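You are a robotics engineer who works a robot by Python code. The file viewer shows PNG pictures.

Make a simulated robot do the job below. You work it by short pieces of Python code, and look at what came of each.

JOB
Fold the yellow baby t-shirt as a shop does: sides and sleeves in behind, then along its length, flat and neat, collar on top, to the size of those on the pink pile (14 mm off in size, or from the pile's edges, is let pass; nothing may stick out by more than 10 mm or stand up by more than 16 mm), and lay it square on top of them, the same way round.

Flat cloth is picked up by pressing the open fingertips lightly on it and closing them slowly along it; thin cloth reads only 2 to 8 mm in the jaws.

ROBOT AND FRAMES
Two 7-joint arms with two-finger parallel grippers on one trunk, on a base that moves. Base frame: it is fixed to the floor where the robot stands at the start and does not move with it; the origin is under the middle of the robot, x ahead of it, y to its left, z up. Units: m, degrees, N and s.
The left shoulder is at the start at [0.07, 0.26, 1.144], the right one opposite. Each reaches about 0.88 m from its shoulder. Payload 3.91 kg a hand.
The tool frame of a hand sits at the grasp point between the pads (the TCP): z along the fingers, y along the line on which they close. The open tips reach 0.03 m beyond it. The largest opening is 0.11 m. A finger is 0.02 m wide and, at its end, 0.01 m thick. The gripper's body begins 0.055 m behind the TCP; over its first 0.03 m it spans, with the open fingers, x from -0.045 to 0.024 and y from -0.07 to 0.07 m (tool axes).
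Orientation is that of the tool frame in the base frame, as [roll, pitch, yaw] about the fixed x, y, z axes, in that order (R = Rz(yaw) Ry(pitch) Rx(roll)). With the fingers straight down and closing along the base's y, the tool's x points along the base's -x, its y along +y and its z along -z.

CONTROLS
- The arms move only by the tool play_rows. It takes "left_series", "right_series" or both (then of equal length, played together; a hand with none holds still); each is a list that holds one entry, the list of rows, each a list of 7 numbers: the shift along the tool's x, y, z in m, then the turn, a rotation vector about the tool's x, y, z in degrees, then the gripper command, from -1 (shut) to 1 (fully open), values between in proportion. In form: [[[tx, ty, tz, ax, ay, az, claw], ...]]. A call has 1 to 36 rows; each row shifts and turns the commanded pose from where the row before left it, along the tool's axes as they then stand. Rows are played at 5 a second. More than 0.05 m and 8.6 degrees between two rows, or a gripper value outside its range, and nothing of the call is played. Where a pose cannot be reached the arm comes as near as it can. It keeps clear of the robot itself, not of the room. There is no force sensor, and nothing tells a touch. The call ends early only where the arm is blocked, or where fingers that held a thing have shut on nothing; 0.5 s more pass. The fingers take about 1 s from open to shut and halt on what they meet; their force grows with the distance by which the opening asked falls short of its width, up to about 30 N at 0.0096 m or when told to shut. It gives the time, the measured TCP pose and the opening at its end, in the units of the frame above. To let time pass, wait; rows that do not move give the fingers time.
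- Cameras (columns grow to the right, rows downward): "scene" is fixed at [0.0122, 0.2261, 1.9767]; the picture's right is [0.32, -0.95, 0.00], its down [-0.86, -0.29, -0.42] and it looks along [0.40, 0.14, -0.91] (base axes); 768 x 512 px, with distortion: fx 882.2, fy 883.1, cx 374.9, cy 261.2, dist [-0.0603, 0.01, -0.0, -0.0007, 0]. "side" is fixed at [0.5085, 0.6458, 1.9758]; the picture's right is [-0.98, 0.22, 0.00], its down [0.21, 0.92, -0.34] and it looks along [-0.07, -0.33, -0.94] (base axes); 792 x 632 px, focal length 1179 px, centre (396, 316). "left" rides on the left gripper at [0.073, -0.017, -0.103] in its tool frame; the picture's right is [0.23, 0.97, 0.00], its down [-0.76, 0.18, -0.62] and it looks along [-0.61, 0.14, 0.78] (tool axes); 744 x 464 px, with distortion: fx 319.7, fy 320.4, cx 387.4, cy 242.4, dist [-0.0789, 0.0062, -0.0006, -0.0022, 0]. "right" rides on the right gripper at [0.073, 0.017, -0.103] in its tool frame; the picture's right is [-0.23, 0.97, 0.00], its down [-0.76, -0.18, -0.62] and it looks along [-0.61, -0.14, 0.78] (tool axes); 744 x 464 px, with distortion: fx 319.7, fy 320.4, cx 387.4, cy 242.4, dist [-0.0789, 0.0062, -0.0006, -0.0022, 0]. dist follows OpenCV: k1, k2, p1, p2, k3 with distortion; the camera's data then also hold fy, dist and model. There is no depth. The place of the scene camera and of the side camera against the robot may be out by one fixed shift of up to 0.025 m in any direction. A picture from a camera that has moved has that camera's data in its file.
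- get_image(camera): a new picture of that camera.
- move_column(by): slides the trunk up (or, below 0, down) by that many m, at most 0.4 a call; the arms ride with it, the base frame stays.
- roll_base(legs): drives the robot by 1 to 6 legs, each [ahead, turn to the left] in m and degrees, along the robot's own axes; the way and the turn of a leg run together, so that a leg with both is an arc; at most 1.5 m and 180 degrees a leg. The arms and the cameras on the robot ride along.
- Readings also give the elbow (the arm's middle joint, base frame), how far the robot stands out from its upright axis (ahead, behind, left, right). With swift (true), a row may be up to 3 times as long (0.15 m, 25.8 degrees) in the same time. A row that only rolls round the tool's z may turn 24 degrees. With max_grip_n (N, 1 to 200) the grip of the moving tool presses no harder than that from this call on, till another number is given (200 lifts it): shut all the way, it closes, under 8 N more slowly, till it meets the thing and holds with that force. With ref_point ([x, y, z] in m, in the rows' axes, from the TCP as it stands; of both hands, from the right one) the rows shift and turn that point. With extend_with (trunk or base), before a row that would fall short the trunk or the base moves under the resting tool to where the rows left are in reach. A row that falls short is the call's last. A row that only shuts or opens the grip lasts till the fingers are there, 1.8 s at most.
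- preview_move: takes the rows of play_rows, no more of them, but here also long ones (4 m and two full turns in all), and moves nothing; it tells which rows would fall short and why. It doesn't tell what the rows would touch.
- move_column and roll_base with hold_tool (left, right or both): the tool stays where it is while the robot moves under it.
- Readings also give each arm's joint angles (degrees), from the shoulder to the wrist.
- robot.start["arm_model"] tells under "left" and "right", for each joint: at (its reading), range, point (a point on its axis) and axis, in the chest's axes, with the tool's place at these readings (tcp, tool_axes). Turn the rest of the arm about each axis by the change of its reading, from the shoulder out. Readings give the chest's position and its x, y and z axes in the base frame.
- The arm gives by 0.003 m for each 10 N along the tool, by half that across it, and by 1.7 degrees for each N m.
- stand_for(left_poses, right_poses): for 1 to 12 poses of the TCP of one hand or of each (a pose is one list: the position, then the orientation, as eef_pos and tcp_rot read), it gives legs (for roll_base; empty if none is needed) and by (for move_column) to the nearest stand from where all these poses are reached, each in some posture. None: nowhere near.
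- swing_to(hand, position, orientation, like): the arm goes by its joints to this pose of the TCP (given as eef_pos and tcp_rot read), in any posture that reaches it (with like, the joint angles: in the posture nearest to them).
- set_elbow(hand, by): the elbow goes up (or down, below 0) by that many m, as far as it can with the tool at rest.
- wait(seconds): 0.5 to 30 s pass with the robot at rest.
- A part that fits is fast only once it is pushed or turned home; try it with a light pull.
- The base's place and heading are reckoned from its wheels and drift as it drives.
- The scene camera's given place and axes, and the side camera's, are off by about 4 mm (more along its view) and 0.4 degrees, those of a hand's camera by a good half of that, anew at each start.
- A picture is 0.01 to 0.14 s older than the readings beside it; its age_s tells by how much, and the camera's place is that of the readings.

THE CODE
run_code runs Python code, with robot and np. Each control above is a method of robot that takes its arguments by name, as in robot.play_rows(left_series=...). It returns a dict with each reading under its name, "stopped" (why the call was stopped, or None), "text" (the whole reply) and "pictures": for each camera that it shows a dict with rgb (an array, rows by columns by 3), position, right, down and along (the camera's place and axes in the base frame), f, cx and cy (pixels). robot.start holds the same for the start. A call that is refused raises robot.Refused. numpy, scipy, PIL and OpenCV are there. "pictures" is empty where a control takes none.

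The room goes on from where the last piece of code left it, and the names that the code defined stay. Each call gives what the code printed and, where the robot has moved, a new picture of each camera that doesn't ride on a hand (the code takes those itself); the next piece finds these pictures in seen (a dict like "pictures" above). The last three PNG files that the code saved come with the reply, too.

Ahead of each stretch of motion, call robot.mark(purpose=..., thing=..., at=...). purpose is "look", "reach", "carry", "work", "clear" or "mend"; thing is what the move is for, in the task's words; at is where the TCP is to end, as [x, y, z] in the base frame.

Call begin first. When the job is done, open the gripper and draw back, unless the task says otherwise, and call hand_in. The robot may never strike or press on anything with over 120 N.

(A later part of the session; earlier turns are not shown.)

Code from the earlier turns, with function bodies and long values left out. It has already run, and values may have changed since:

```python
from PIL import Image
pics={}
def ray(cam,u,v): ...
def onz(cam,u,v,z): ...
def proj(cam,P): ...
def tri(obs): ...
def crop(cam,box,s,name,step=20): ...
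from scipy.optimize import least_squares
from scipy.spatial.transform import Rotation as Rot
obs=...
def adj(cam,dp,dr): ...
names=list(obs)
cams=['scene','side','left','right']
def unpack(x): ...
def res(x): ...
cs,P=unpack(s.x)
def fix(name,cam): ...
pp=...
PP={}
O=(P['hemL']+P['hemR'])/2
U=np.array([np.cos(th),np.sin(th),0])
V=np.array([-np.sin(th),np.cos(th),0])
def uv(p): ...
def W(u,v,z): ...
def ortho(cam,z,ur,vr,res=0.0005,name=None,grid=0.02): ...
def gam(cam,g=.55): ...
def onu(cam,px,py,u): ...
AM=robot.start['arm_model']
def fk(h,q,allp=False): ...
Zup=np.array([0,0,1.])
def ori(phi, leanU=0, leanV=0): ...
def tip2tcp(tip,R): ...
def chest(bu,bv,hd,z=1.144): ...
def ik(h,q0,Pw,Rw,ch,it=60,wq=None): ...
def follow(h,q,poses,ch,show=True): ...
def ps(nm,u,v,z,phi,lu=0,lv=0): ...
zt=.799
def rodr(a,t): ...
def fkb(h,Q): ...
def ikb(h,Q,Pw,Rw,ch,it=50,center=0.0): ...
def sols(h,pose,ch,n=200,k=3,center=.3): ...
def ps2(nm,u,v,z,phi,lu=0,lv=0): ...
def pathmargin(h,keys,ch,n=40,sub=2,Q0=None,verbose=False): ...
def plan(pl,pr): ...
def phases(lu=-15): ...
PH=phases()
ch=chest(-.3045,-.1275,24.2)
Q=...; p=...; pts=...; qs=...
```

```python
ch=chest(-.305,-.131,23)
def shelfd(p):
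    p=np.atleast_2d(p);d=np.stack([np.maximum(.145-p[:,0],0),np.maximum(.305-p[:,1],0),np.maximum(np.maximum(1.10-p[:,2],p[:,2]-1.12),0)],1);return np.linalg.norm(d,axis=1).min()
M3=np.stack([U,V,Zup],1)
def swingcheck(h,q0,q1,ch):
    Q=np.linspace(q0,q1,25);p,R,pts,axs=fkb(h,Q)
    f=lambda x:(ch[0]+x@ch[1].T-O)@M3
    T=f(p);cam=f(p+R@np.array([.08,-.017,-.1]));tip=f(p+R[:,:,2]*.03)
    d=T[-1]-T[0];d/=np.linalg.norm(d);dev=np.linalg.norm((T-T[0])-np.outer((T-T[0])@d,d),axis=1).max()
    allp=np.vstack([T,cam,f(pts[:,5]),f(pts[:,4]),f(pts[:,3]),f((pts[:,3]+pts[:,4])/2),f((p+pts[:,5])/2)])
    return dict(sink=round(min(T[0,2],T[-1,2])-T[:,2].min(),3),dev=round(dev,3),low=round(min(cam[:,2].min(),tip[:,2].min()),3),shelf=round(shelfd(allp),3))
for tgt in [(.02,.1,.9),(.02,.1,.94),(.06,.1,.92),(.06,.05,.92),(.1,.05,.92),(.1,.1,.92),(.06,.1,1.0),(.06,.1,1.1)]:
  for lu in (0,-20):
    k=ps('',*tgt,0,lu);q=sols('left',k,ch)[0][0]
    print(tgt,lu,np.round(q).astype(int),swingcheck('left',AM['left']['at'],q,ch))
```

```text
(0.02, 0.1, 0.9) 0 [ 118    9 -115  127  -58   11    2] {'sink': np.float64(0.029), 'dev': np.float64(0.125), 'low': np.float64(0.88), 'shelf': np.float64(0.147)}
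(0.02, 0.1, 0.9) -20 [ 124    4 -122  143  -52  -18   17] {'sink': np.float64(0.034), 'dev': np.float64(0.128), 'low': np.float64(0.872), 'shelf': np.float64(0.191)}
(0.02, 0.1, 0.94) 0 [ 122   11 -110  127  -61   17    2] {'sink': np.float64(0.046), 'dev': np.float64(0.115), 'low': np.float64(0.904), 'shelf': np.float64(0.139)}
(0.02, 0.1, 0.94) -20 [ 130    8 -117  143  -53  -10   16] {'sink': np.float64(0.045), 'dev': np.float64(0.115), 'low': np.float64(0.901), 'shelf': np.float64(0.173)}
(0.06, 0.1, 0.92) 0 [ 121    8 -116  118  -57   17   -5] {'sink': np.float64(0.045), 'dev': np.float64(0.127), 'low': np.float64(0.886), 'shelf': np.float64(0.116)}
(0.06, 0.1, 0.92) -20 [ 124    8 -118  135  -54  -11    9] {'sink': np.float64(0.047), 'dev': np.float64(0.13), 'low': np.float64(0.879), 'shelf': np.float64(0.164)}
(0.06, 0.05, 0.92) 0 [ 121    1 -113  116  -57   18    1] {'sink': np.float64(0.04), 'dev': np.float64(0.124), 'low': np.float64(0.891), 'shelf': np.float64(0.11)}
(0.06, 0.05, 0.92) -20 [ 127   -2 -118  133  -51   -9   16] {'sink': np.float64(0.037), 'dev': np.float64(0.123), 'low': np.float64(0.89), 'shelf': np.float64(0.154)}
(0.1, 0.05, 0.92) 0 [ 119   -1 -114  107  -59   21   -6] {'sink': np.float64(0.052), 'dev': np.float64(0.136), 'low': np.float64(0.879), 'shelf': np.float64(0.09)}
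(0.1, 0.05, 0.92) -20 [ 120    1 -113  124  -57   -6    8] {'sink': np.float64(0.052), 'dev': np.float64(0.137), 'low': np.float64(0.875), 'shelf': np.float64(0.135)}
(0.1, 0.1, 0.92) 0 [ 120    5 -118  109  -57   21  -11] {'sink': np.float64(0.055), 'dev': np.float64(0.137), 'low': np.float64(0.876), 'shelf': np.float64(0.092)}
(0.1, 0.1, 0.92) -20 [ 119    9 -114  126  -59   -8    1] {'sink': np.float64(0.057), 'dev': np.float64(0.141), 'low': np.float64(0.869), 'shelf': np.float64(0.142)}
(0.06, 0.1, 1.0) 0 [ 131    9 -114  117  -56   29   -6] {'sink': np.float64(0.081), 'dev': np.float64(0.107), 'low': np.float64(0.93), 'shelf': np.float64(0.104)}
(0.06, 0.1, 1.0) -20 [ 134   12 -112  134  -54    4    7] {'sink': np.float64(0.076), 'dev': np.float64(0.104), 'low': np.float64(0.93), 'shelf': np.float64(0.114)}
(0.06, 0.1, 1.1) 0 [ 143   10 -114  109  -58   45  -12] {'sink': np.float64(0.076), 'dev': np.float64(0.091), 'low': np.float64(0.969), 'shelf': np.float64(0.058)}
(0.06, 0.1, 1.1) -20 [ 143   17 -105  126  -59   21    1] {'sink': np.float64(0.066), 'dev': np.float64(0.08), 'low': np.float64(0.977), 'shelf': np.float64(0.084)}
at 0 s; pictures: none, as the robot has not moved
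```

```python
def caps(h,q,ch):
    p,R,pts,axs=fkb(h,np.atleast_2d(q));p=p[0];R=R[0];pts=pts[0]
    f=lambda x:(ch[0]+x@ch[1].T-O)@M3
    out=[]
    def seg(a,b,r,n=6):
        for t in np.linspace(0,1,n): out.append([*f(a*(1-t)+b*t),r])
    seg(pts[1],pts[3],.058,8);seg(pts[3],pts[4],.045);seg(pts[4],pts[5],.045,3);seg(pts[5],p+R@[0,0,-.12],.04,3)
    for zz in(-.085,):
        for xx in (-.02,0): seg(p+R@[xx,-.045,zz],p+R@[xx,.045,zz],.027,4)
    seg(p+R@[.075,0,-.11],p+R@[.075,0,-.11],.03,1);seg(p+R@[0,0,-.05],p+R@[0,0,.02],.016,3)
    return np.array(out)
def clear(a,b): return (np.linalg.norm(a[:,None,:3]-b[None,:,:3],axis=2)-a[:,None,3]-b[None,:,3]).min()
def shelfc(a): return min(shelfd(x[:3])-x[3] for x in a)
def evalphase(v,ch):
    ml,l0,l1=pathmargin('left',v[0],ch,n=16);mr,r0,r1=pathmargin('right',v[1],ch,n=16)
    c=[clear(caps('left',l0*(1-t)+l1*t,ch),caps('right',r0*(1-t)+r1*t,ch)) for t in (0,.5,1)]
    return 'm %4.0f/%4.0f clr %3.0f %3.0f %3.0f shelf %3.0f'%(ml,mr,*(np.array(c)*1000),1000*min(shelfc(caps('left',l0,ch)),shelfc(caps('right',r0,ch))))
PH=phases()
PH['Lb']=([('L0',.016,.124,zt,0,0,0),('L1',.016,.04,zt+.01,0,0,-10)],[('L0',.256,.205,zt,360,0,0),('L1',.256,-.037,zt+.01,360,0,-20)])
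for bu,bv,hds in [(-.305,-.131,(23,)),(-.31,-.08,(11,14,17)),(-.31,-.04,(4,7,10))]:
    for hd in hds: print('La',bu,bv,hd,evalphase(PH['La'],chest(bu,bv,hd)))
for bu,bv,hds in [(-.305,-.131,(30,35,40)),(-.29,-.11,(27,31,35)),(-.31,-.08,(24,28,32)),(-.28,-.08,(24,28,32))]:
    for hd in hds: print('Lb',bu,bv,hd,evalphase(PH['Lb'],chest(bu,bv,hd)))
for bu,bv,hds in [(-.305,-.131,(12,16)),(-.29,-.11,(8,12)),(-.31,-.08,(3,7)),(-.31,-.04,(-4,0))]:
    for hd in hds: print('Ra',bu,bv,hd,evalphase(PH['Ra'],chest(bu,bv,hd)),'| H',evalphase(PH['H'],chest(bu,bv,hd)))
```

```text
La -0.305 -0.131 23 m    4/   4 clr  27  43  11 shelf  55
La -0.31 -0.08 11 m   12/ -24 clr  87  77  31 shelf   6
La -0.31 -0.08 14 m    8/   2 clr  77  75  23 shelf  13
La -0.31 -0.08 17 m    4/   4 clr  72  66  15 shelf  21
La -0.31 -0.04 4 m   15/ -46 clr  83  75  41 shelf  -6
La -0.31 -0.04 7 m   11/   0 clr  94  81  34 shelf  -5
La -0.31 -0.04 10 m    7/   3 clr  94  81  26 shelf  -2
Lb -0.305 -0.131 30 m    6/ -30 clr  44 135  97 shelf  69
Lb -0.305 -0.131 35 m    3/  11 clr  77 136  97 shelf  60
Lb -0.305 -0.131 40 m  -19/  20 clr  94 129  98 shelf  61
Lb -0.29 -0.11 27 m    6/  -0 clr  53 136  97 shelf  63
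Lb -0.29 -0.11 31 m    3/   9 clr  82 134  97 shelf  58
Lb -0.29 -0.11 35 m    0/  17 clr  94 130  97 shelf  60
Lb -0.31 -0.08 24 m    4/  -4 clr  44 136  97 shelf  62
Lb -0.31 -0.08 28 m    1/   9 clr  72 131  97 shelf  57
Lb -0.31 -0.08 32 m  -27/  17 clr  94 127  97 shelf  58
Lb -0.28 -0.08 24 m    4/   3 clr  71 132  97 shelf  59
Lb -0.28 -0.08 28 m    1/  11 clr  94 129  97 shelf  59
Lb -0.28 -0.08 32 m  -24/  19 clr  94 125  97 shelf  60
Ra -0.305 -0.131 12 m    6/   8 clr  94  88  53 shelf 192 | H m   10/  16 clr  28   9  28 shelf  72
Ra -0.305 -0.131 16 m    3/  14 clr  94  88  58 shelf 189 | H m   14/  17 clr  28   8  28 shelf  77
Ra -0.29 -0.11 8 m    6/   7 clr  94  87  47 shelf 188 | H m    5/  14 clr  28   4  28 shelf  64
Ra -0.29 -0.11 12 m    3/  12 clr  94  88  53 shelf 190 | H m    9/  15 clr  28   5  28 shelf  62
Ra -0.31 -0.08 3 m    7/   5 clr  94  86  43 shelf 192 | H m    6/  16 clr  28   2  28 shelf  52
Ra -0.31 -0.08 7 m    4/  10 clr  94  86  52 shelf 189 | H m   10/  17 clr  28   3  28 shelf  61
Ra -0.31 -0.04 -4 m    7/   2 clr  94  84  31 shelf 186 | H m    4/  15 clr  28  -2  28 shelf  71
Ra -0.31 -0.04 0 m    4/   7 clr  94  84  39 shelf 183 | H m    7/  17 clr  28  -1  28 shelf  59
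at 0 s; pictures: none, as the robot has not moved
```

```python
def Rof(e): return Rot.from_euler('xyz',e,degrees=True).as_matrix()
def Eof(R): return [float(x) for x in Rot.from_matrix(R).as_euler('xyz',degrees=True)]
cmd={};last={}
def sync(r,hands=('left','right')):
    for h in hands: cmd[h]=(np.array(r[h+'_eef_pos'],float),Rof(r[h+'_tcp_rot']),cmd[h][2] if h in cmd else .11)
sync(robot.start);last=robot.start
def torows(h,path):
    P0,R0,_=cmd[h];rows=[]
    for P1,R1,w in path:
        t=R0.T@(P1-P0);a=np.degrees(Rot.from_matrix(R0.T@R1).as_rotvec())
        rows.append([*map(float,t),*map(float,a),float(np.clip(2*w/.11-1,-1,1))]);P0,R0=P1,R1
    return rows
def report(r):
    print('t',r['time'],'stopped',r['stopped'])
    for h in('left','right'):
        Pm=np.array(r[h+'_eef_pos']);Rm=Rof(r[h+'_tcp_rot'])
        print(h,'tip',np.round(uv(Pm+.03*Rm[:,2])*1000,1),'off',np.round((Pm-cmd[h][0])@M3*1000,1),'ang',np.round(np.degrees(Rot.from_matrix(Rm@cmd[h][1].T).as_rotvec())@M3,1),'open',r[h+'_opening'],'q',r[h+'_joint angles'],'el',np.round(uv(r[h+'_elbow']),2))
def play(L=None,R=None,preview=False,**kw):
    global last
    a={}
    if L: a['left_series']=[torows('left',L)]
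    if R: a['right_series']=[torows('right',R)]
    for k,v in a.items():
        x=np.array(v[0]);assert len(x)<=36 and np.linalg.norm(x[:,:3],axis=1).max()<.05 and np.linalg.norm(x[:,3:6],axis=1).max()<8.6,(k,len(x),np.linalg.norm(x[:,:3],axis=1).max(),np.linalg.norm(x[:,3:6],axis=1).max())
    if preview:
        r=robot.preview_move(**a);print(r['text']);return r
    r=robot.play_rows(**a,**kw);last=r
    if L: cmd['left']=L[-1]
    if R: cmd['right']=R[-1]
    report(r)
    if r['stopped']: print(r['text'])
    return r
def ease(n,a=.25):
    t=(np.arange(n)+.5)/n;v=np.minimum(1,np.minimum(t,1-t)/a) if a else np.ones(n);return np.cumsum(v)/v.sum()
def line(a,b,n,e=.25,rv=None):
    if rv is None: rv=Rot.from_matrix(b[1]@a[1].T).as_rotvec()
    return [(a[0]+(b[0]-a[0])*s,Rot.from_rotvec(rv*s).as_matrix()@a[1],a[2]+(b[2]-a[2])*s) for s in ease(n,e)]
def pose(u,v,z,phi,lu=0,lv=0,w=0):
    R=ori(phi,lu,lv);return (tip2tcp(W(u,v,z),R),R,w)
def xf(p,chA,chB):
    Rr=chB[1]@chA[1].T;return (chB[0]+Rr@(p[0]-chA[0]),Rr@p[1],p[2])
ch0=chest(-.4389,-.188,-18.25);ch1=chest(-.297,-.12,32)
readyR=xf(pose(.225,.17,zt+.13,0,w=.04),ch1,ch0)
readyL=xf(pose(.02,.11,zt+.125,0,w=.04),ch1,ch0)
print(readyR[0],readyL[0],uv(readyR[0]),uv(readyL[0]))
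pr=line(cmd['right'],readyR,22,.18);print(np.degrees(Rot.from_matrix(readyR[1]@cmd['right'][1].T).as_rotvec()))
play(R=pr,preview=True)
qR=sols('right',('',*readyR[:2]),ch0)[0][0];qL=sols('left',('',*readyL[:2]),ch0)[0][0]
print(np.round(qR),np.round(qL),swingcheck('left',AM['left']['at'],qL,ch0))
print([round(1000*clear(caps('left',q,ch0),caps('right',qR,ch0))) for q in np.linspace(AM['left']['at'],qL,9)])
print('side table height',uv(onu(cs['left'],580,259,.40)),uv(onu(cs['left'],480,273,.40)))
```

```text
[ 0.59927597 -0.02846358  0.959     ] [0.39363096 0.02928698 0.954     ] [ 0.11785129 -0.40389813  0.959     ] [-0.05936421 -0.28465189  0.954     ]
[2.59859746e-15 9.06238631e-15 1.48000000e+02]
right hand would fall short: row 7, 8, 9, 10, 11, 12, 13, 14, 15, 16, 17, 18, 19, 20, 21 (row 7: joint 3, 7 at its end (1 is at the shoulder); short by 0.011 m and 5.0 degrees; another posture of the arm reaches the last pose; with extend_with the robot looks for a place from which the rows are in reach)
[ 114.   -6. -125.   69.  -63.   35.   18.] [ 121.    2. -112.  120.  -57.   17.   -5.] {'sink': np.float64(0.037), 'dev': np.float64(0.119), 'low': np.float64(0.897), 'shelf': np.float64(0.095)}
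[398, 398, 398, 393, 278, 157, 101, 61, 56]
side table height [0.4        0.43484118 0.78070234] [0.4        0.26185634 0.79598046]
at 0 s; pictures: scene, side
```

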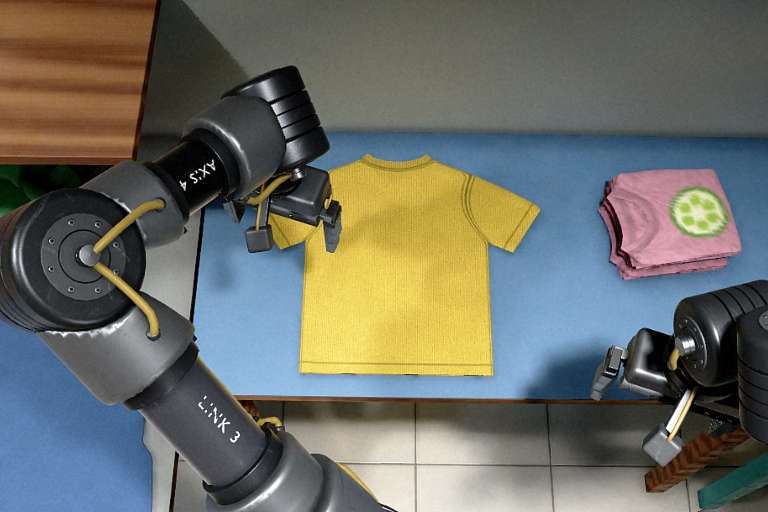

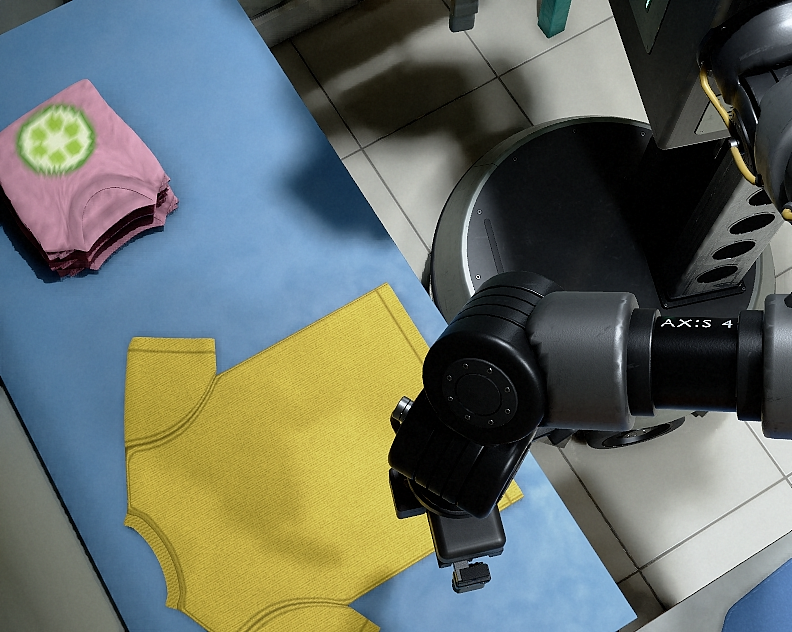

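```python
print(swingcheck('right',AM['right']['at'],qR,ch0))
robot.mark(purpose='reach',thing='yellow t-shirt, left sleeve',at=[float(x) for x in readyR[0]])
r=robot.swing_to(hand='right',position=[float(x) for x in readyR[0]],orientation=Eof(readyR[1]),like=[float(x) for x in qR]);last=r
cmd['right']=(readyR[0],readyR[1],.11);report(r)
robot.mark(purpose='reach',thing='yellow t-shirt, left hem corner',at=[float(x) for x in readyL[0]])
r=robot.swing_to(hand='left',position=[float(x) for x in readyL[0]],orientation=Eof(readyL[1]),like=[float(x) for x in qL]);last=r
cmd['left']=(readyL[0],readyL[1],.11);report(r);print(r['text'])
def snap(*cs_):
    return {c:robot.get_image(camera=c)['pictures'][c] for c in cs_}
p1=snap('left','right','scene','side')
for c in('left','right'): Image.fromarray(p1[c]['rgb']).save(c+'.png')
```

```text
{'sink': np.float64(0.0), 'dev': np.float64(0.04), 'low': np.float64(0.929), 'shelf': np.float64(0.538)}
t 3.5 stopped None
left tip [ 102.9  136.9 1033.4] off [ 0.3  0.  -0.2] ang [0. 0. 0.] open 0.11 q [-17.1, 133.9, 12.4, 113.1, -62.1, 33.8, 133.5] el [-0.11  0.26  1.39]
right tip [ 118.6 -403.7  928.5] off [ 0.8  0.2 -0.5] ang [-0.1  0.2  0.1] open 0.11 q [113.1, -6.1, -123.7, 66.7, -65.1, 35.1, 15.6] el [-0.1  -0.5   1.27]
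t 8.8 stopped None
left tip [ -58.6 -284.4  924. ] off [ 0.8  0.3 -0. ] ang [ 0.  -0.  -0.1] open 0.11 q [121.2, 1.9, -112.1, 119.6, -56.8, 17.4, -5.4] el [ 0.01 -0.08  1.33]
right tip [ 118.5 -403.6  928.8] off [ 0.8  0.3 -0.2] ang [-0.1  0.2  0.2] open 0.11 q [113.2, -6.1, -123.7, 66.8, -65.1, 35.1, 15.5] el [-0.1  -0.5   1.27]
time: 8.8
left_eef_pos: [0.3943, 0.0298, 0.954]
left_tcp_rot: [-180.0, 0.0, -32.1]
left_opening: 0.11
left_joint angles: [121.2, 1.9, -112.1, 119.6, -56.8, 17.4, -5.4]
left_elbow: [0.4, 0.244, 1.33]
right_eef_pos: [0.5999, -0.0279, 0.9588]
right_tcp_rot: [179.8, 0.0, -31.8]
right_opening: 0.11
right_joint angles: [113.2, -6.1, -123.7, 66.8, -65.1, 35.1, 15.5]
right_elbow: [0.42, -0.194, 1.275]
trunk travel left (down, up): [-0.654, 0.286]
robot x, y, heading: [0.0029, 0.0022, 0.0]
stands out: [0.68, 0.28, 0.33, 0.32]
chest position: [0.0003, 0.0003, 1.1438]
chest axes: [[1.0, 0.0, -0.0003], [0.0, 1.0, -0.0003], [0.0003, 0.0003, 1.0]]
at 9 s; pictures: scene, side, left.png, right.png
```

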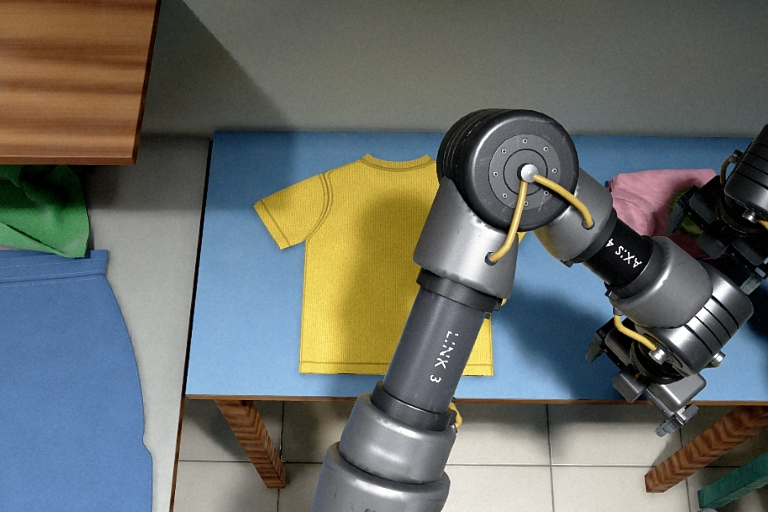

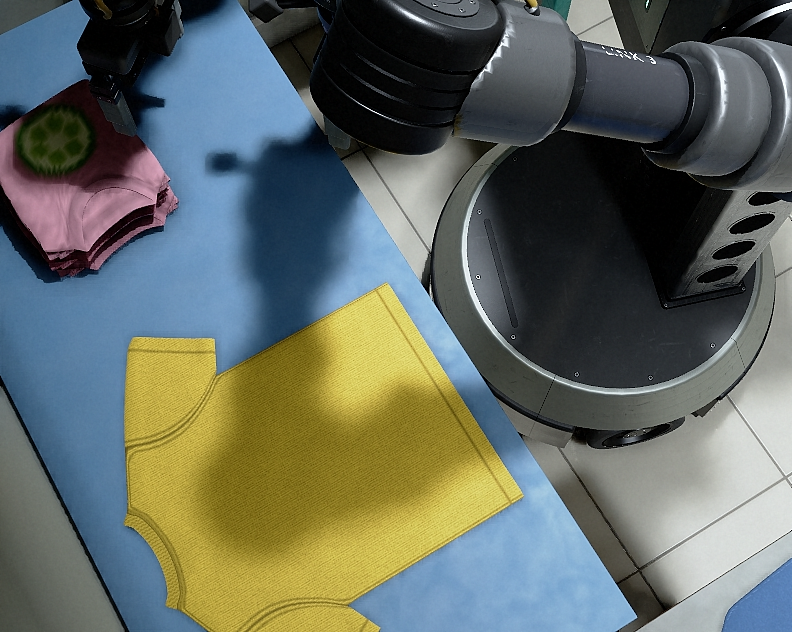

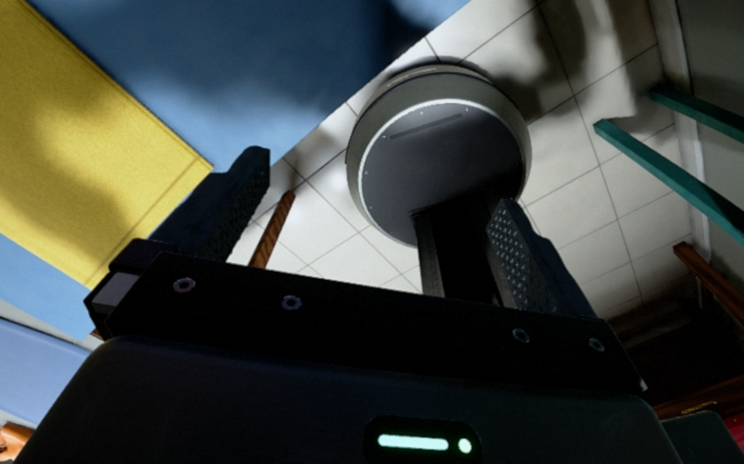

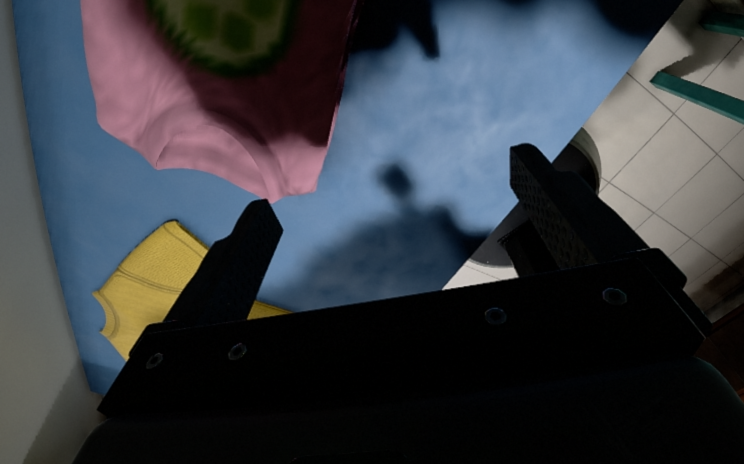

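```python
robot.mark(purpose='reach',thing='yellow t-shirt, left side',at=[float(x) for x in W(.225,.17,zt+.16)])
r=robot.roll_base(legs=[[0,37.45],[0.1575,12.8]]);last=r;sync(r);report(r);print(r['text'])
p2=snap('left','right','scene','side')
for c in('left','right'): Image.fromarray(p2[c]['rgb']).save(c+'.png')
```

```text
t 12.6 stopped None
left tip [ 12.8 119.9 924.3] off [0. 0. 0.] ang [0. 0. 0.] open 0.11 q [121.1, 1.9, -112.0, 119.7, -56.9, 17.3, -5.3] el [-0.1   0.3   1.33]
right tip [216.7 184.1 929.6] off [0. 0. 0.] ang [0. 0. 0.] open 0.11 q [113.2, -6.0, -123.6, 66.9, -65.2, 35.1, 15.5] el [ 0.16 -0.05  1.27]
time: 12.6
left_eef_pos: [0.3355, 0.4361, 0.9543]
left_tcp_rot: [-180.0, 0.0, 19.3]
left_opening: 0.11
left_joint angles: [121.1, 1.9, -112.0, 119.7, -56.9, 17.3, -5.3]
left_elbow: [0.173, 0.576, 1.33]
right_eef_pos: [0.509, 0.561, 0.9596]
right_tcp_rot: [179.9, 0.0, 19.6]
right_opening: 0.11
right_joint angles: [113.2, -6.0, -123.6, 66.9, -65.2, 35.1, 15.5]
right_elbow: [0.527, 0.318, 1.275]
trunk travel left (down, up): [-0.654, 0.286]
robot x, y, heading: [0.1154, 0.1113, 51.6]
stands out: [0.68, 0.28, 0.33, 0.32]
chest position: [0.1129, 0.1102, 1.1438]
chest axes: [[0.624, 0.7814, 0.0007], [-0.7814, 0.624, 0.0002], [-0.0003, -0.0007, 1.0]]
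at 13 s; pictures: scene, side, left.png, right.png
```

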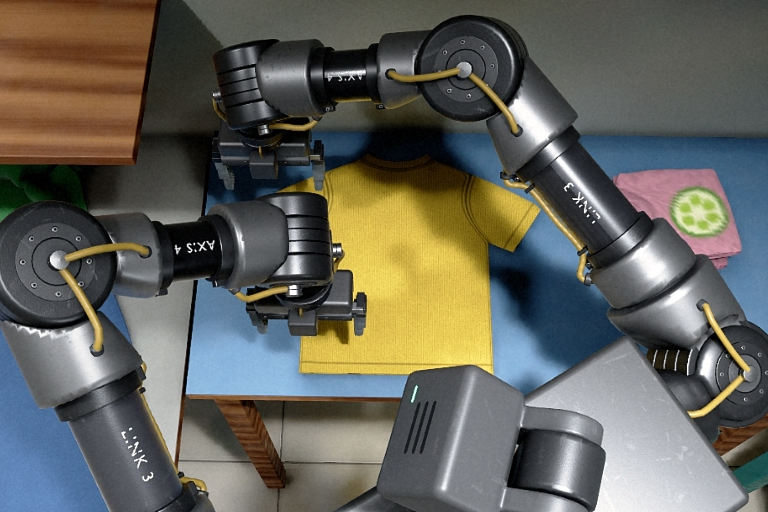

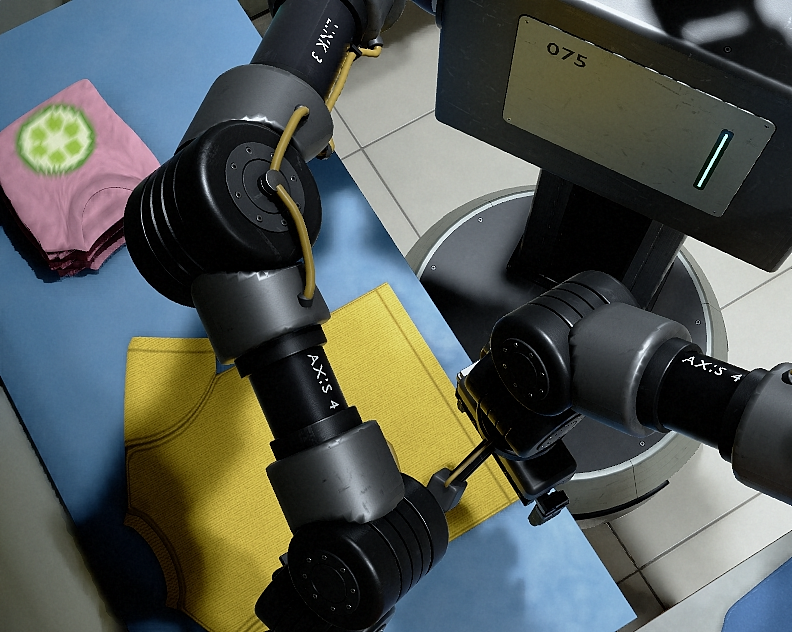

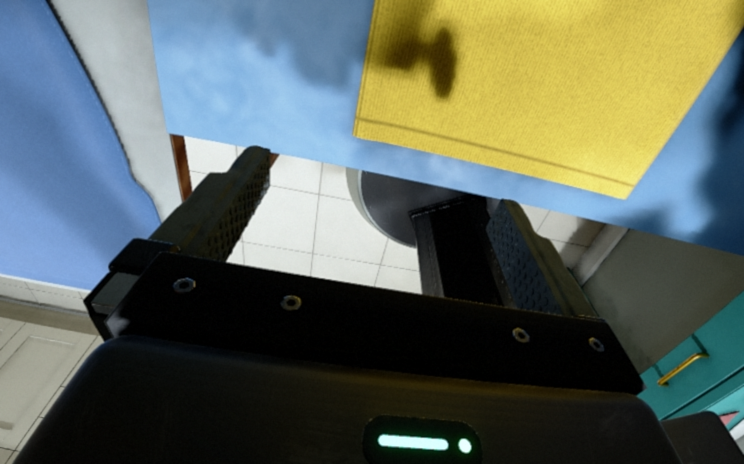

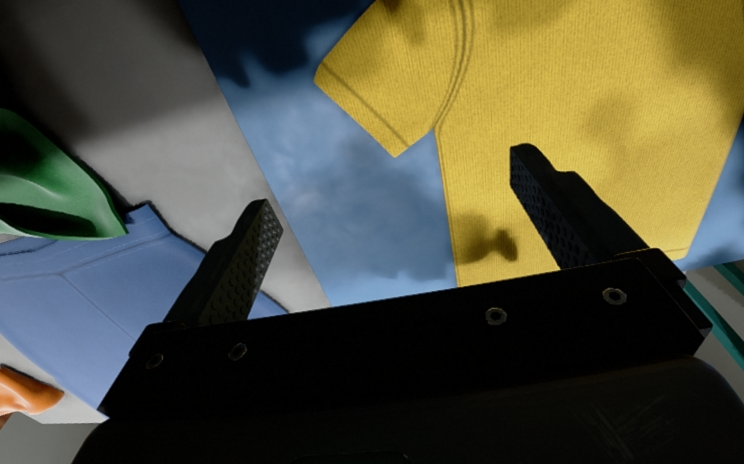

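```python
crop(gam(p2['left'],.7),(220,90,660,260),3,'a.png')
crop(gam(p2['right'],.7),(220,40,744,290),2,'b.png')
crop(gam(p1['right'],.7),(60,80,380,380),4,'c.png')
for c,pts_ in (('left',[(353,136),(626,199)]),('right',[(313,81),(395,157),(435,128),(686,259)])):
    print(c,[np.round(uv(onz(p2[c],*p,.801))*1000,1) for p in pts_])
```

```text
left [array([-10.9, 142.1, 801. ]), array([  -2.5, -123.5,  801. ])]
right [array([250.4, 234.5, 801. ]), array([177. , 185.6, 801. ]), array([195.4, 148.4, 801. ]), array([ -12.3, -132.8,  801. ])]
at 13 s; pictures: a.png, b.png, c.png
```

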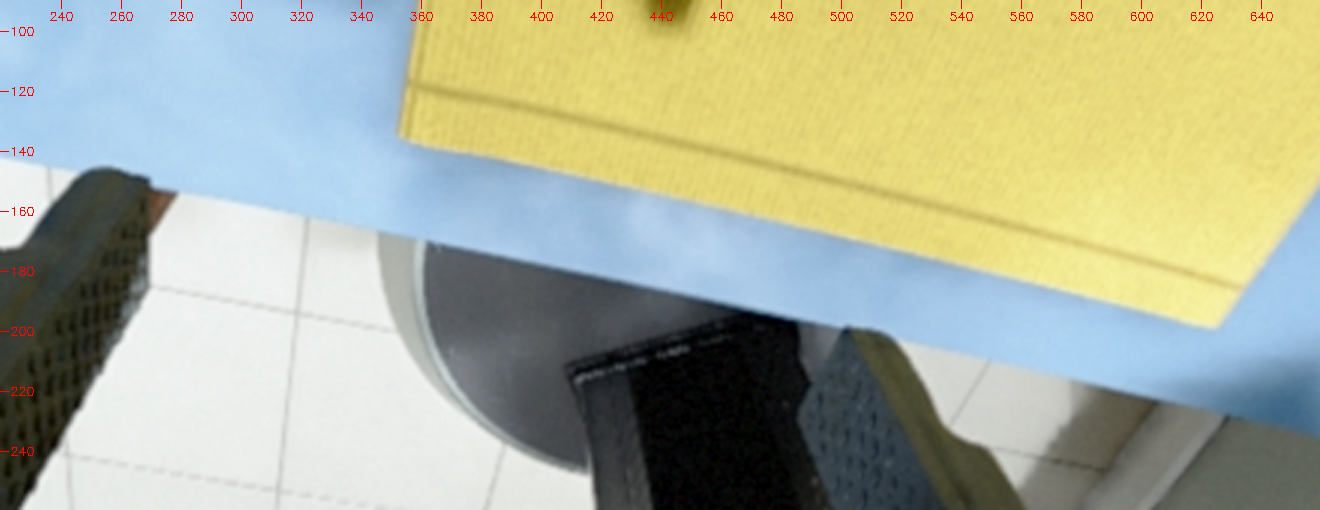

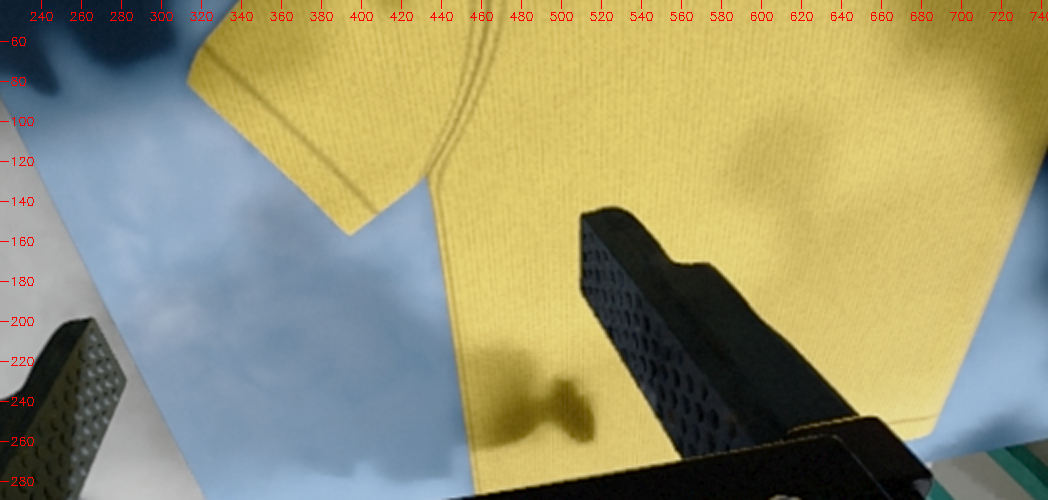

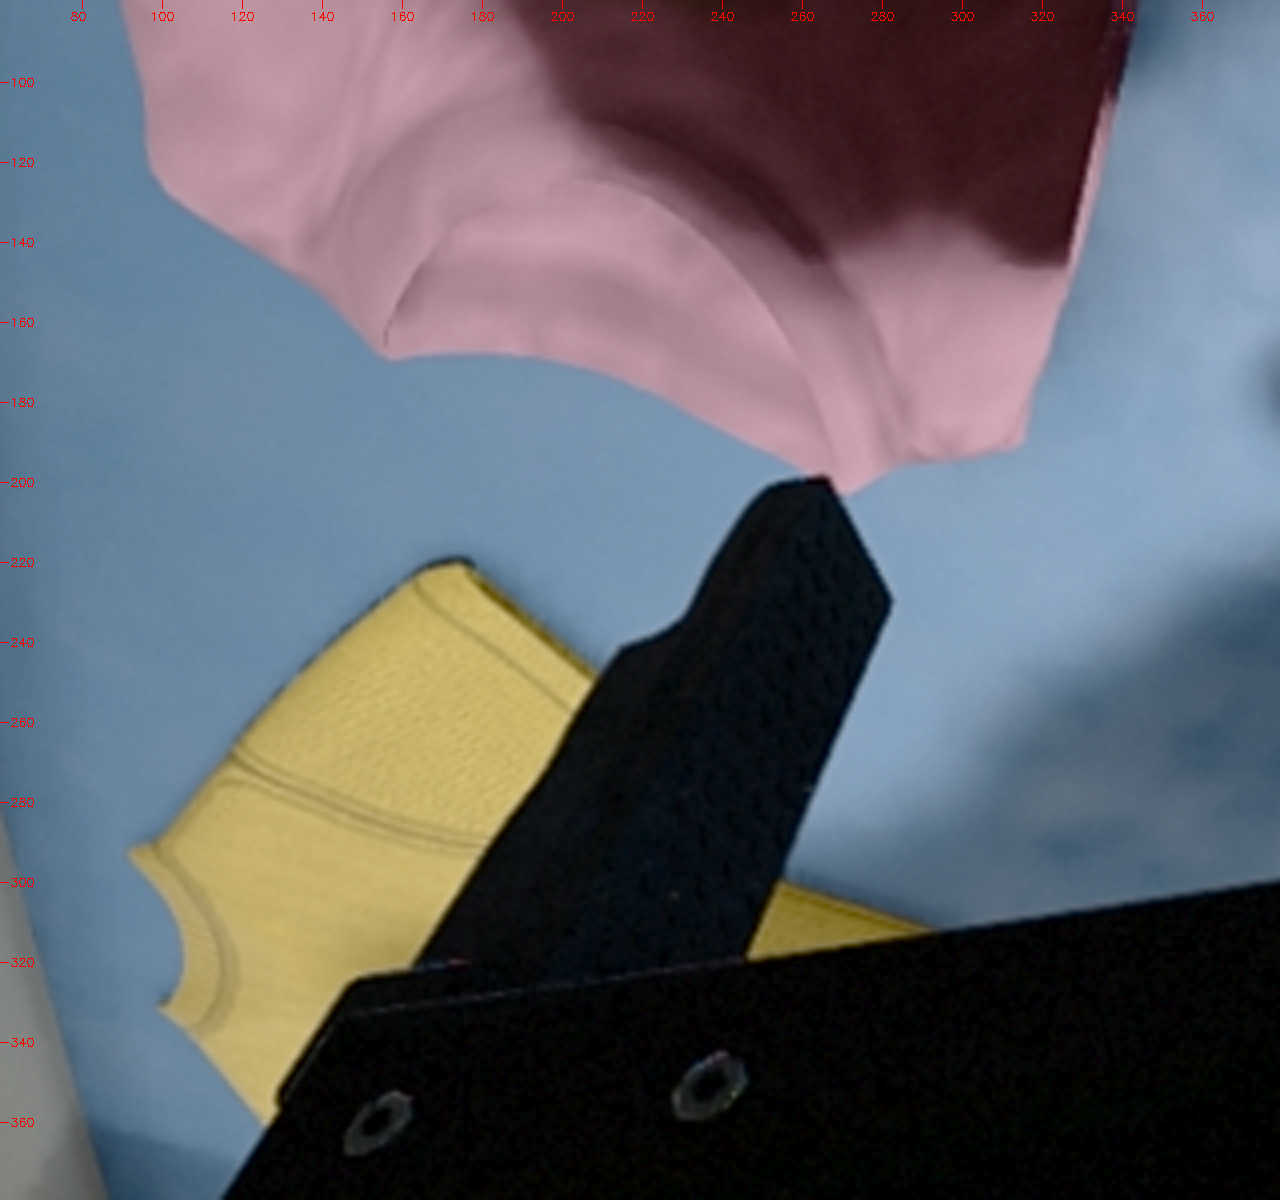

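```python
MOUNT={}
for h in('left','right'):
    c=p2[h];Pm,Rm,_=cmd[h]
    print(h,np.round(proj(c,[Pm+Rm@[x,y,.03] for y in(-.055,.055) for x in (.01,-.01)]),1).tolist())
def camaxes(c): return np.stack([c['right'],c['down'],c['along']],1)
def adjm(c,dp,dr):
    A=camaxes(c);return adj(c,A@dp,A@dr)
def drift(c,d,piv):
    Rz=Rot.from_euler('z',d[2]).as_matrix();c=adj(c,np.zeros(3),np.array([0,0,d[2]]))
    c['position']=piv+Rz@(c['position']-piv)+np.array([d[0],d[1],0]);return c
OB=[]
for n,o in obs.items():
    for c,p in o.items(): OB.append((0,c,n,p))
OB+=[(0,'left','slLtop',(456.5,204.2)),(1,'right','colR',(91.5,292.5)),(1,'right','colL',(99.5,331.5)),(1,'right','colFar',(156.5,169.5)),(1,'right','colNear',(271.5,203.5)),(1,'left','hemR',(214,166)),
 (0,'scene','colFar',pp['colFar'][0]),(0,'side','colFar',pp['colFar'][1]),(0,'scene','colNear',pp['colNear'][0]),(0,'side','colNear',pp['colNear'][1]),
 (2,'left','hemL',(352.2,135.2)),(2,'left','hemR',(625.2,199.2)),(2,'right','slLtop',(313,81)),(2,'right','slLlow',(394.5,157.5)),(2,'right','pitL',(433,128.5)),(2,'right','hemR',(685.5,257.5)),(0,'scene','slLtop',(253.5,206))]
PS=[pics,p1,p2];piv=np.array([.1154,.1113,0])
flat=names+['slLtop'];free=['colFar','colNear']
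def unp(x):
    Pn={n:np.array([*x[31+2*i:33+2*i],x[27]]) for i,n in enumerate(flat)};k=31+2*len(flat)
    for i,n in enumerate(free): Pn[n]=x[k+3*i:k+3*i+3]
    def cam(s_,c):
        i=cams.index(c)
        if i<2: return adj(PS[s_][c],x[3+6*i:6+6*i]+x[:3],x[6+6*i:9+6*i])
        cc=adjm(PS[s_][c],x[3+6*i:6+6*i],x[6+6*i:9+6*i])
        return drift(cc,x[28:31],piv) if s_==2 else cc
    return cam,Pn
def res2(x):
    cam,Pn=unp(x);r=[]
    for s_,c,n,p in OB: r+=list((proj(cam(s_,c),Pn[n])[0]-p)/1.0)
    r+=list(x[:3]/0.012)
    for i in range(4):
        k=1 if i<2 else .55
        r+=list(x[3+6*i:6+6*i]/(.003*k))+list(x[6+6*i:9+6*i]/(np.radians(.3)*k))
    r+=[x[28]/.02,x[29]/.02,x[30]/.05]
    return np.array(r)
x0=np.zeros(31);x0[27]=.8;P['slLtop']=W(.262,.217,.8)
x0=np.r_[x0,np.concatenate([P[n][:2] for n in flat]),PP['colFar'],PP['colNear']]
s2=least_squares(res2,x0,x_scale=1e-3,loss='soft_l1');cam_,Pn=unp(s2.x);cov=np.linalg.inv(s2.jac.T@s2.jac)
print(s2.cost,np.round(s2.x[:31],4),np.sqrt(np.diag(cov))[27:31])
for n in Pn: print(n,np.round(uv(Pn[n])*1000,1))
for (s_,c,n,p),e in zip(OB,res2(s2.x)[:2*len(OB)].reshape(-1,2)):
    if np.abs(e).max()>1.3: print(s_,c,n,np.round(e,1))
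```

```text
left [[268.0, 148.4], [267.6, 188.1], [501.6, 198.4], [484.9, 230.9]]
right [[271.5, 195.9], [288.4, 228.7], [505.0, 146.2], [505.6, 185.9]]
13.489740814233766 [-1.140e-02 -4.800e-03 -4.900e-03 -2.000e-04  1.000e-04  1.000e-04
  8.000e-04  3.000e-04  2.600e-03 -4.000e-04 -3.000e-04 -4.000e-04
 -4.000e-04  1.600e-03 -3.000e-04 -1.400e-03  1.100e-03 -2.300e-03
 -0.000e+00 -8.000e-04  1.600e-03  1.000e-04 -5.000e-04  4.800e-03
 -1.300e-03 -2.100e-03  8.000e-04  8.034e-01  6.100e-03 -5.000e-03
 -2.340e-02] [0.00233525 0.00206588 0.00255441 0.0040537 ]
hemL [4.000e-01 1.316e+02 8.034e+02]
hemR [ 4.000e-01 -1.356e+02  8.034e+02]
pitR [ 204.3 -137.4  803.4]
slRlow [ 187.9 -173.5  803.4]
slRtop [ 260.4 -218.9  803.4]
colR [355.8 -47.1 803.4]
colL [355.7  44.2 803.4]
pitL [203.9 133.3 803.4]
slLlow [188.3 168.9 803.4]
slLtop [261.  214.1 803.4]
colFar [ 256.5 -306.2  851.5]
colNear [ 172.3 -317.6  854.9]
1 left hemR [-0.1  1.6]
2 right pitL [0.2 1.5]
at 13 s; pictures: none, as the robot has not moved
```

```python
TIPS={'left':[(-.055,(269.25,167.5)),(.055,(494,213.5))],'right':[(-.055,(274,214)),(.055,(510,166))]}
cmd2={h:cmd[h] for h in cmd}
def res3(x):
    r=list(res2(x))
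    for h in TIPS:
        i=cams.index(h);c=adjm(p2[h],x[3+6*i:6+6*i],x[6+6*i:9+6*i]);Pm,Rm,_=cmd2[h]
        for y,p in TIPS[h]: r+=list((proj(c,Pm+Rm@[0,y,.03])[0]-p)/1.2)
    return np.array(r)
s3=least_squares(res3,s2.x,x_scale=1e-3,loss='soft_l1');X3=s3.x;cam_,Pn=unp(X3);cov=np.linalg.inv(s3.jac.T@s3.jac)
print(s3.cost,np.round(X3[:31],4),np.sqrt(np.diag(cov))[27:31])
O=(Pn['hemL']+Pn['hemR'])/2;O[2]=0
d=(Pn['colL']+Pn['colR'])/2-O;th=np.arctan2(d[1],d[0]);U=np.array([np.cos(th),np.sin(th),0]);V=np.array([-np.sin(th),np.cos(th),0]);M3=np.stack([U,V,Zup],1)
print(O,np.degrees(th))
for n in Pn: print(n,np.round(uv(Pn[n])*1000,1))
TR=Rot.from_euler('z',X3[30]).as_matrix();Tt=piv-TR@piv+np.array([X3[28],X3[29],0])   # wheels' frame -> room frame
def fixcam(name,c):
    i=cams.index(name)
    if i<2: return adj(c,X3[3+6*i:6+6*i]+X3[:3],X3[6+6*i:9+6*i])
    c=adjm(c,X3[3+6*i:6+6*i],X3[6+6*i:9+6*i]);c['position']=TR@c['position']+Tt
    for k in('right','down','along'): c[k]=TR@c[k]
    return c
def snap(*cs_): return {c:fixcam(c,robot.get_image(camera=c)['pictures'][c]) for c in cs_}
def meas(r,h): return TR@np.array(r[h+'_eef_pos'])+Tt,TR@Rof(r[h+'_tcp_rot'])
def sync(r,hands=('left','right')):
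    for h in hands: cmd[h]=(*meas(r,h),cmd[h][2])
def report(r):
    print('t',r['time'],'stopped',r['stopped'],'chest z',r['chest position'][2])
    for h in('left','right'):
        Pm,Rm=meas(r,h)
        print(h,'tip',np.round(uv(Pm+.03*Rm[:,2])*1000,1),'off',np.round((Pm-cmd[h][0])@M3*1000,1),'ang',np.round(np.degrees(Rot.from_matrix(Rm@cmd[h][1].T).as_rotvec())@M3,1),'open',r[h+'_opening'],'q',r[h+'_joint angles'],'el',np.round(uv(TR@np.array(r[h+'_elbow'])+Tt),2))
def mark(purpose,thing,p): robot.mark(purpose=purpose,thing=thing,at=[float(x) for x in TR.T@(p[0]-Tt)])
def curch(r): return TR@np.array(r['chest position'])+Tt,TR@np.array(r['chest axes']).T
np.set_printoptions(suppress=True,linewidth=160)
sync(last);report(last);print(uv(curch(last)[0]),np.degrees(np.arctan2(*curch(last)[1][[1,0],0])-th))
q=snap('left','right','scene','side');S=fixcam('scene',pics['scene']);D=fixcam('side',pics['side'])
zc=X3[27]
ortho(q['right'],zc,(.14,.34),(.06,.26),.0003,'a.png',.01);ortho(q['left'],zc,(-.05,.10),(.03,.2),.0003,'b.png',.01);
ortho(S,zc,(-.05,.41),(-.25,.25),.0005,'c.png');
```

```text
15.32281001456181 [-1.130e-02 -4.700e-03 -6.600e-03 -2.000e-04  0.000e+00  1.000e-04
  1.300e-03  5.000e-04  1.700e-03 -3.000e-04 -3.000e-04 -5.000e-04
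 -3.000e-04  1.600e-03 -1.100e-03 -4.000e-04  1.100e-03 -8.000e-04
  1.800e-03 -2.200e-03  2.100e-03  8.000e-04 -1.200e-03  6.400e-03
 -4.000e-04 -2.700e-03  6.000e-04  8.016e-01  6.100e-03 -3.800e-03
 -2.420e-02] [0.00112253 0.00158042 0.00211475 0.00379674]
[0.3617019  0.31669819 0.        ] 18.30816570886331
hemL [3.000e-01 1.336e+02 8.016e+02]
hemR [-3.000e-01 -1.336e+02  8.016e+02]
pitR [ 203.6 -135.7  801.6]
slRlow [ 187.2 -171.7  801.6]
slRtop [ 259.6 -217.3  801.6]
colR [355.2 -45.6 801.6]
colL [355.3  45.6 801.6]
pitL [203.9 135.1 801.6]
slLlow [188.5 170.7 801.6]
slLtop [261.2 215.8 801.6]
colFar [ 255.5 -304.6  849.6]
colNear [ 171.1 -315.9  852.9]
t 12.6 stopped None chest z 1.1438
left tip [ 22.9 108.5 924.3] off [0. 0. 0.] ang [0. 0. 0.] open 0.11 q [121.1, 1.9, -112.0, 119.7, -56.9, 17.3, -5.3] el [-0.08  0.29  1.33]
right tip [228.4 167.6 929.6] off [0. 0. 0.] ang [0. 0. 0.] open 0.11 q [113.2, -6.0, -123.6, 66.9, -65.2, 35.1, 15.5] el [ 0.16 -0.07  1.28]
[-0.29651367 -0.12329505  1.1438    ] 31.6929362895796
at 13 s; pictures: a.png, b.png, c.png
```

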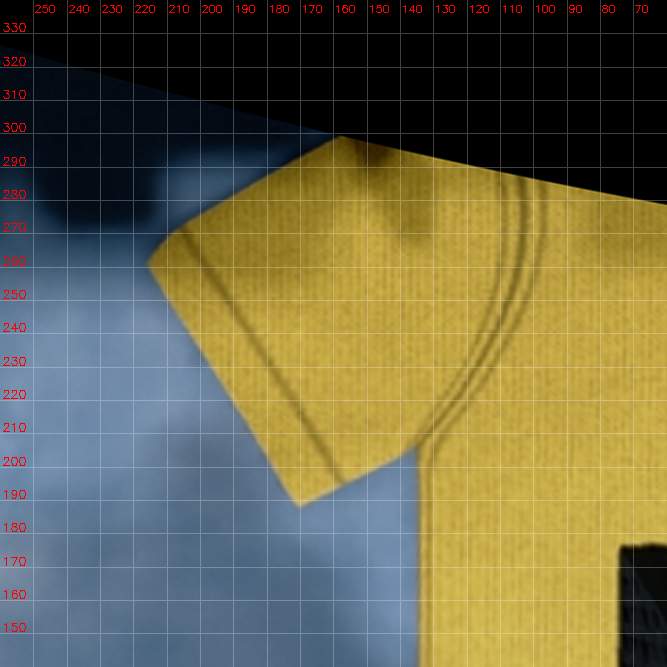

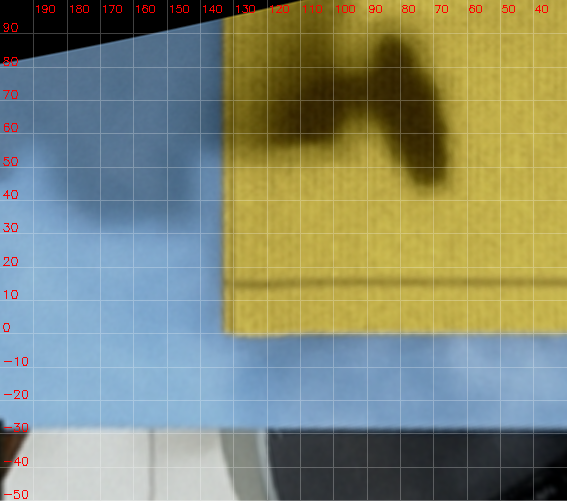

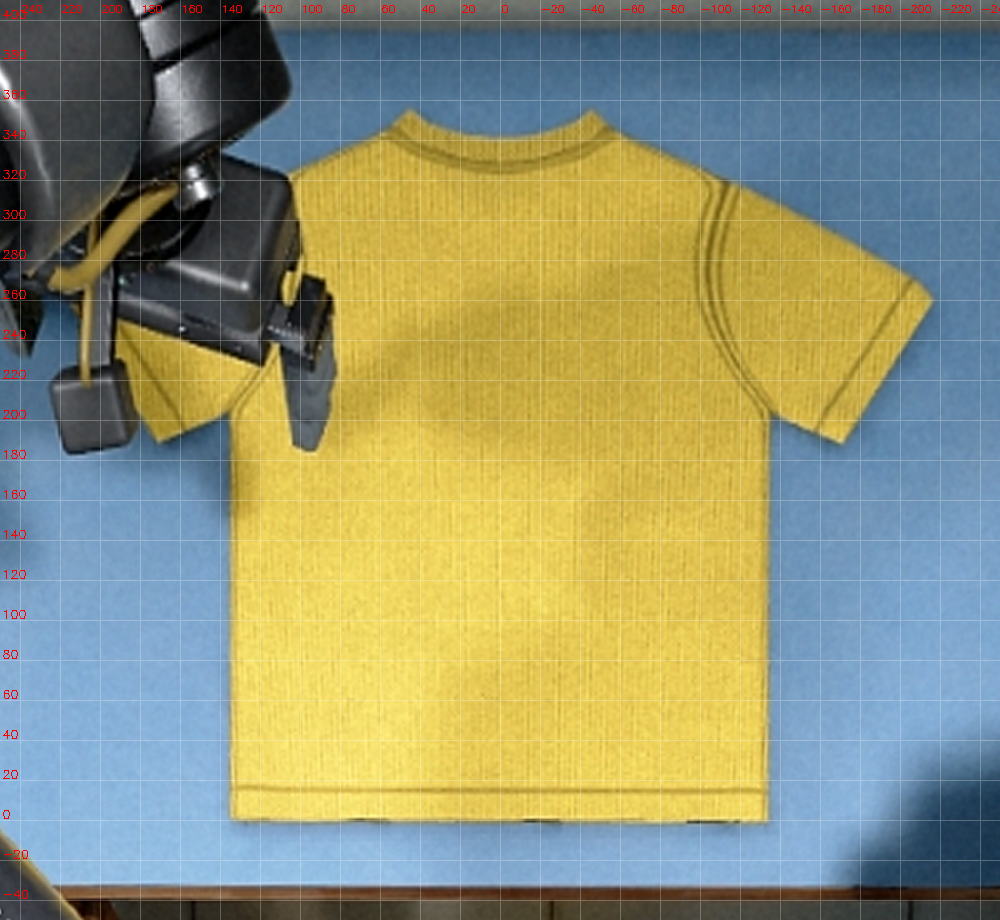

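```python
zt=.796
def arc(u0,u1,v0,v1,z0,z1,hgt,n,phi,lv0,lv1,lu1=0,w=0,e=.2):
    out=[]
    for s_ in ease(n,e):
        a=np.pi*s_;k=(1-np.cos(a))/2
        out.append(pose(u0+(u1-u0)*k,v0+(v1-v0)*k,z0+(z1-z0)*k+hgt*np.sin(a),phi,lu1*s_,lv0+(lv1-lv0)*s_,w))
    return out
def approach(h,g,n1=7,n2=3,up=.014):
    a=(g[0]+Zup*up,g[1],g[2]);p=line(cmd[h],a,n1,.3)
    p=[(P_,R_,cmd[h][2]+(g[2]-cmd[h][2])*min(1,(i+1)/(n1-2))) for i,(P_,R_,w_) in enumerate(p)]
    return p+line(a,g,n2,0)
gL=pose(.015,.122,zt+.001,0,0,0,.036);gR=pose(.256,.202,zt+.001,0,0,0,.038)
aL=approach('left',gL);aR=approach('right',gR)
fL=arc(.015,.015,.107,.046,zt,zt+.013,.024,14,0,0,-18);fR=arc(.256,.256,.186,-.033,zt,zt+.013,.082,14,0,0,-28)
r=play(aL+fL,aR+fR,preview=True)
if 'short' not in r['text'] or 'No row' in r['text'] or 'no row' in r['text']:
    mark('reach','yellow t-shirt, left sleeve and hem corner',gR)
    play(aL,aR)
    q=snap('left','right')
    for c in('left','right'): Image.fromarray(gam(q[c],.75)['rgb']).save(c+'.png')
```

```text
every row is in reach
t 14.9 stopped None chest z 1.1435
left tip [ 15.2 121.8 801.8] off [ 0.2 -0.1  4.8] ang [-0.2 -0.   0.1] open 0.0358 q [106.1, -0.2, -122.0, 117.2, -54.3, 0.9, -8.6] el [-0.05  0.3   1.23]
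right tip [256.5 202.3 802. ] off [0.3 0.4 5. ] ang [-0.2 -0.3 -0.1] open 0.0373 q [95.0, -16.3, -133.8, 39.2, -61.7, 36.7, 4.9] el [ 0.14 -0.01  1.15]
at 15 s; pictures: scene, side, left.png, right.png
```

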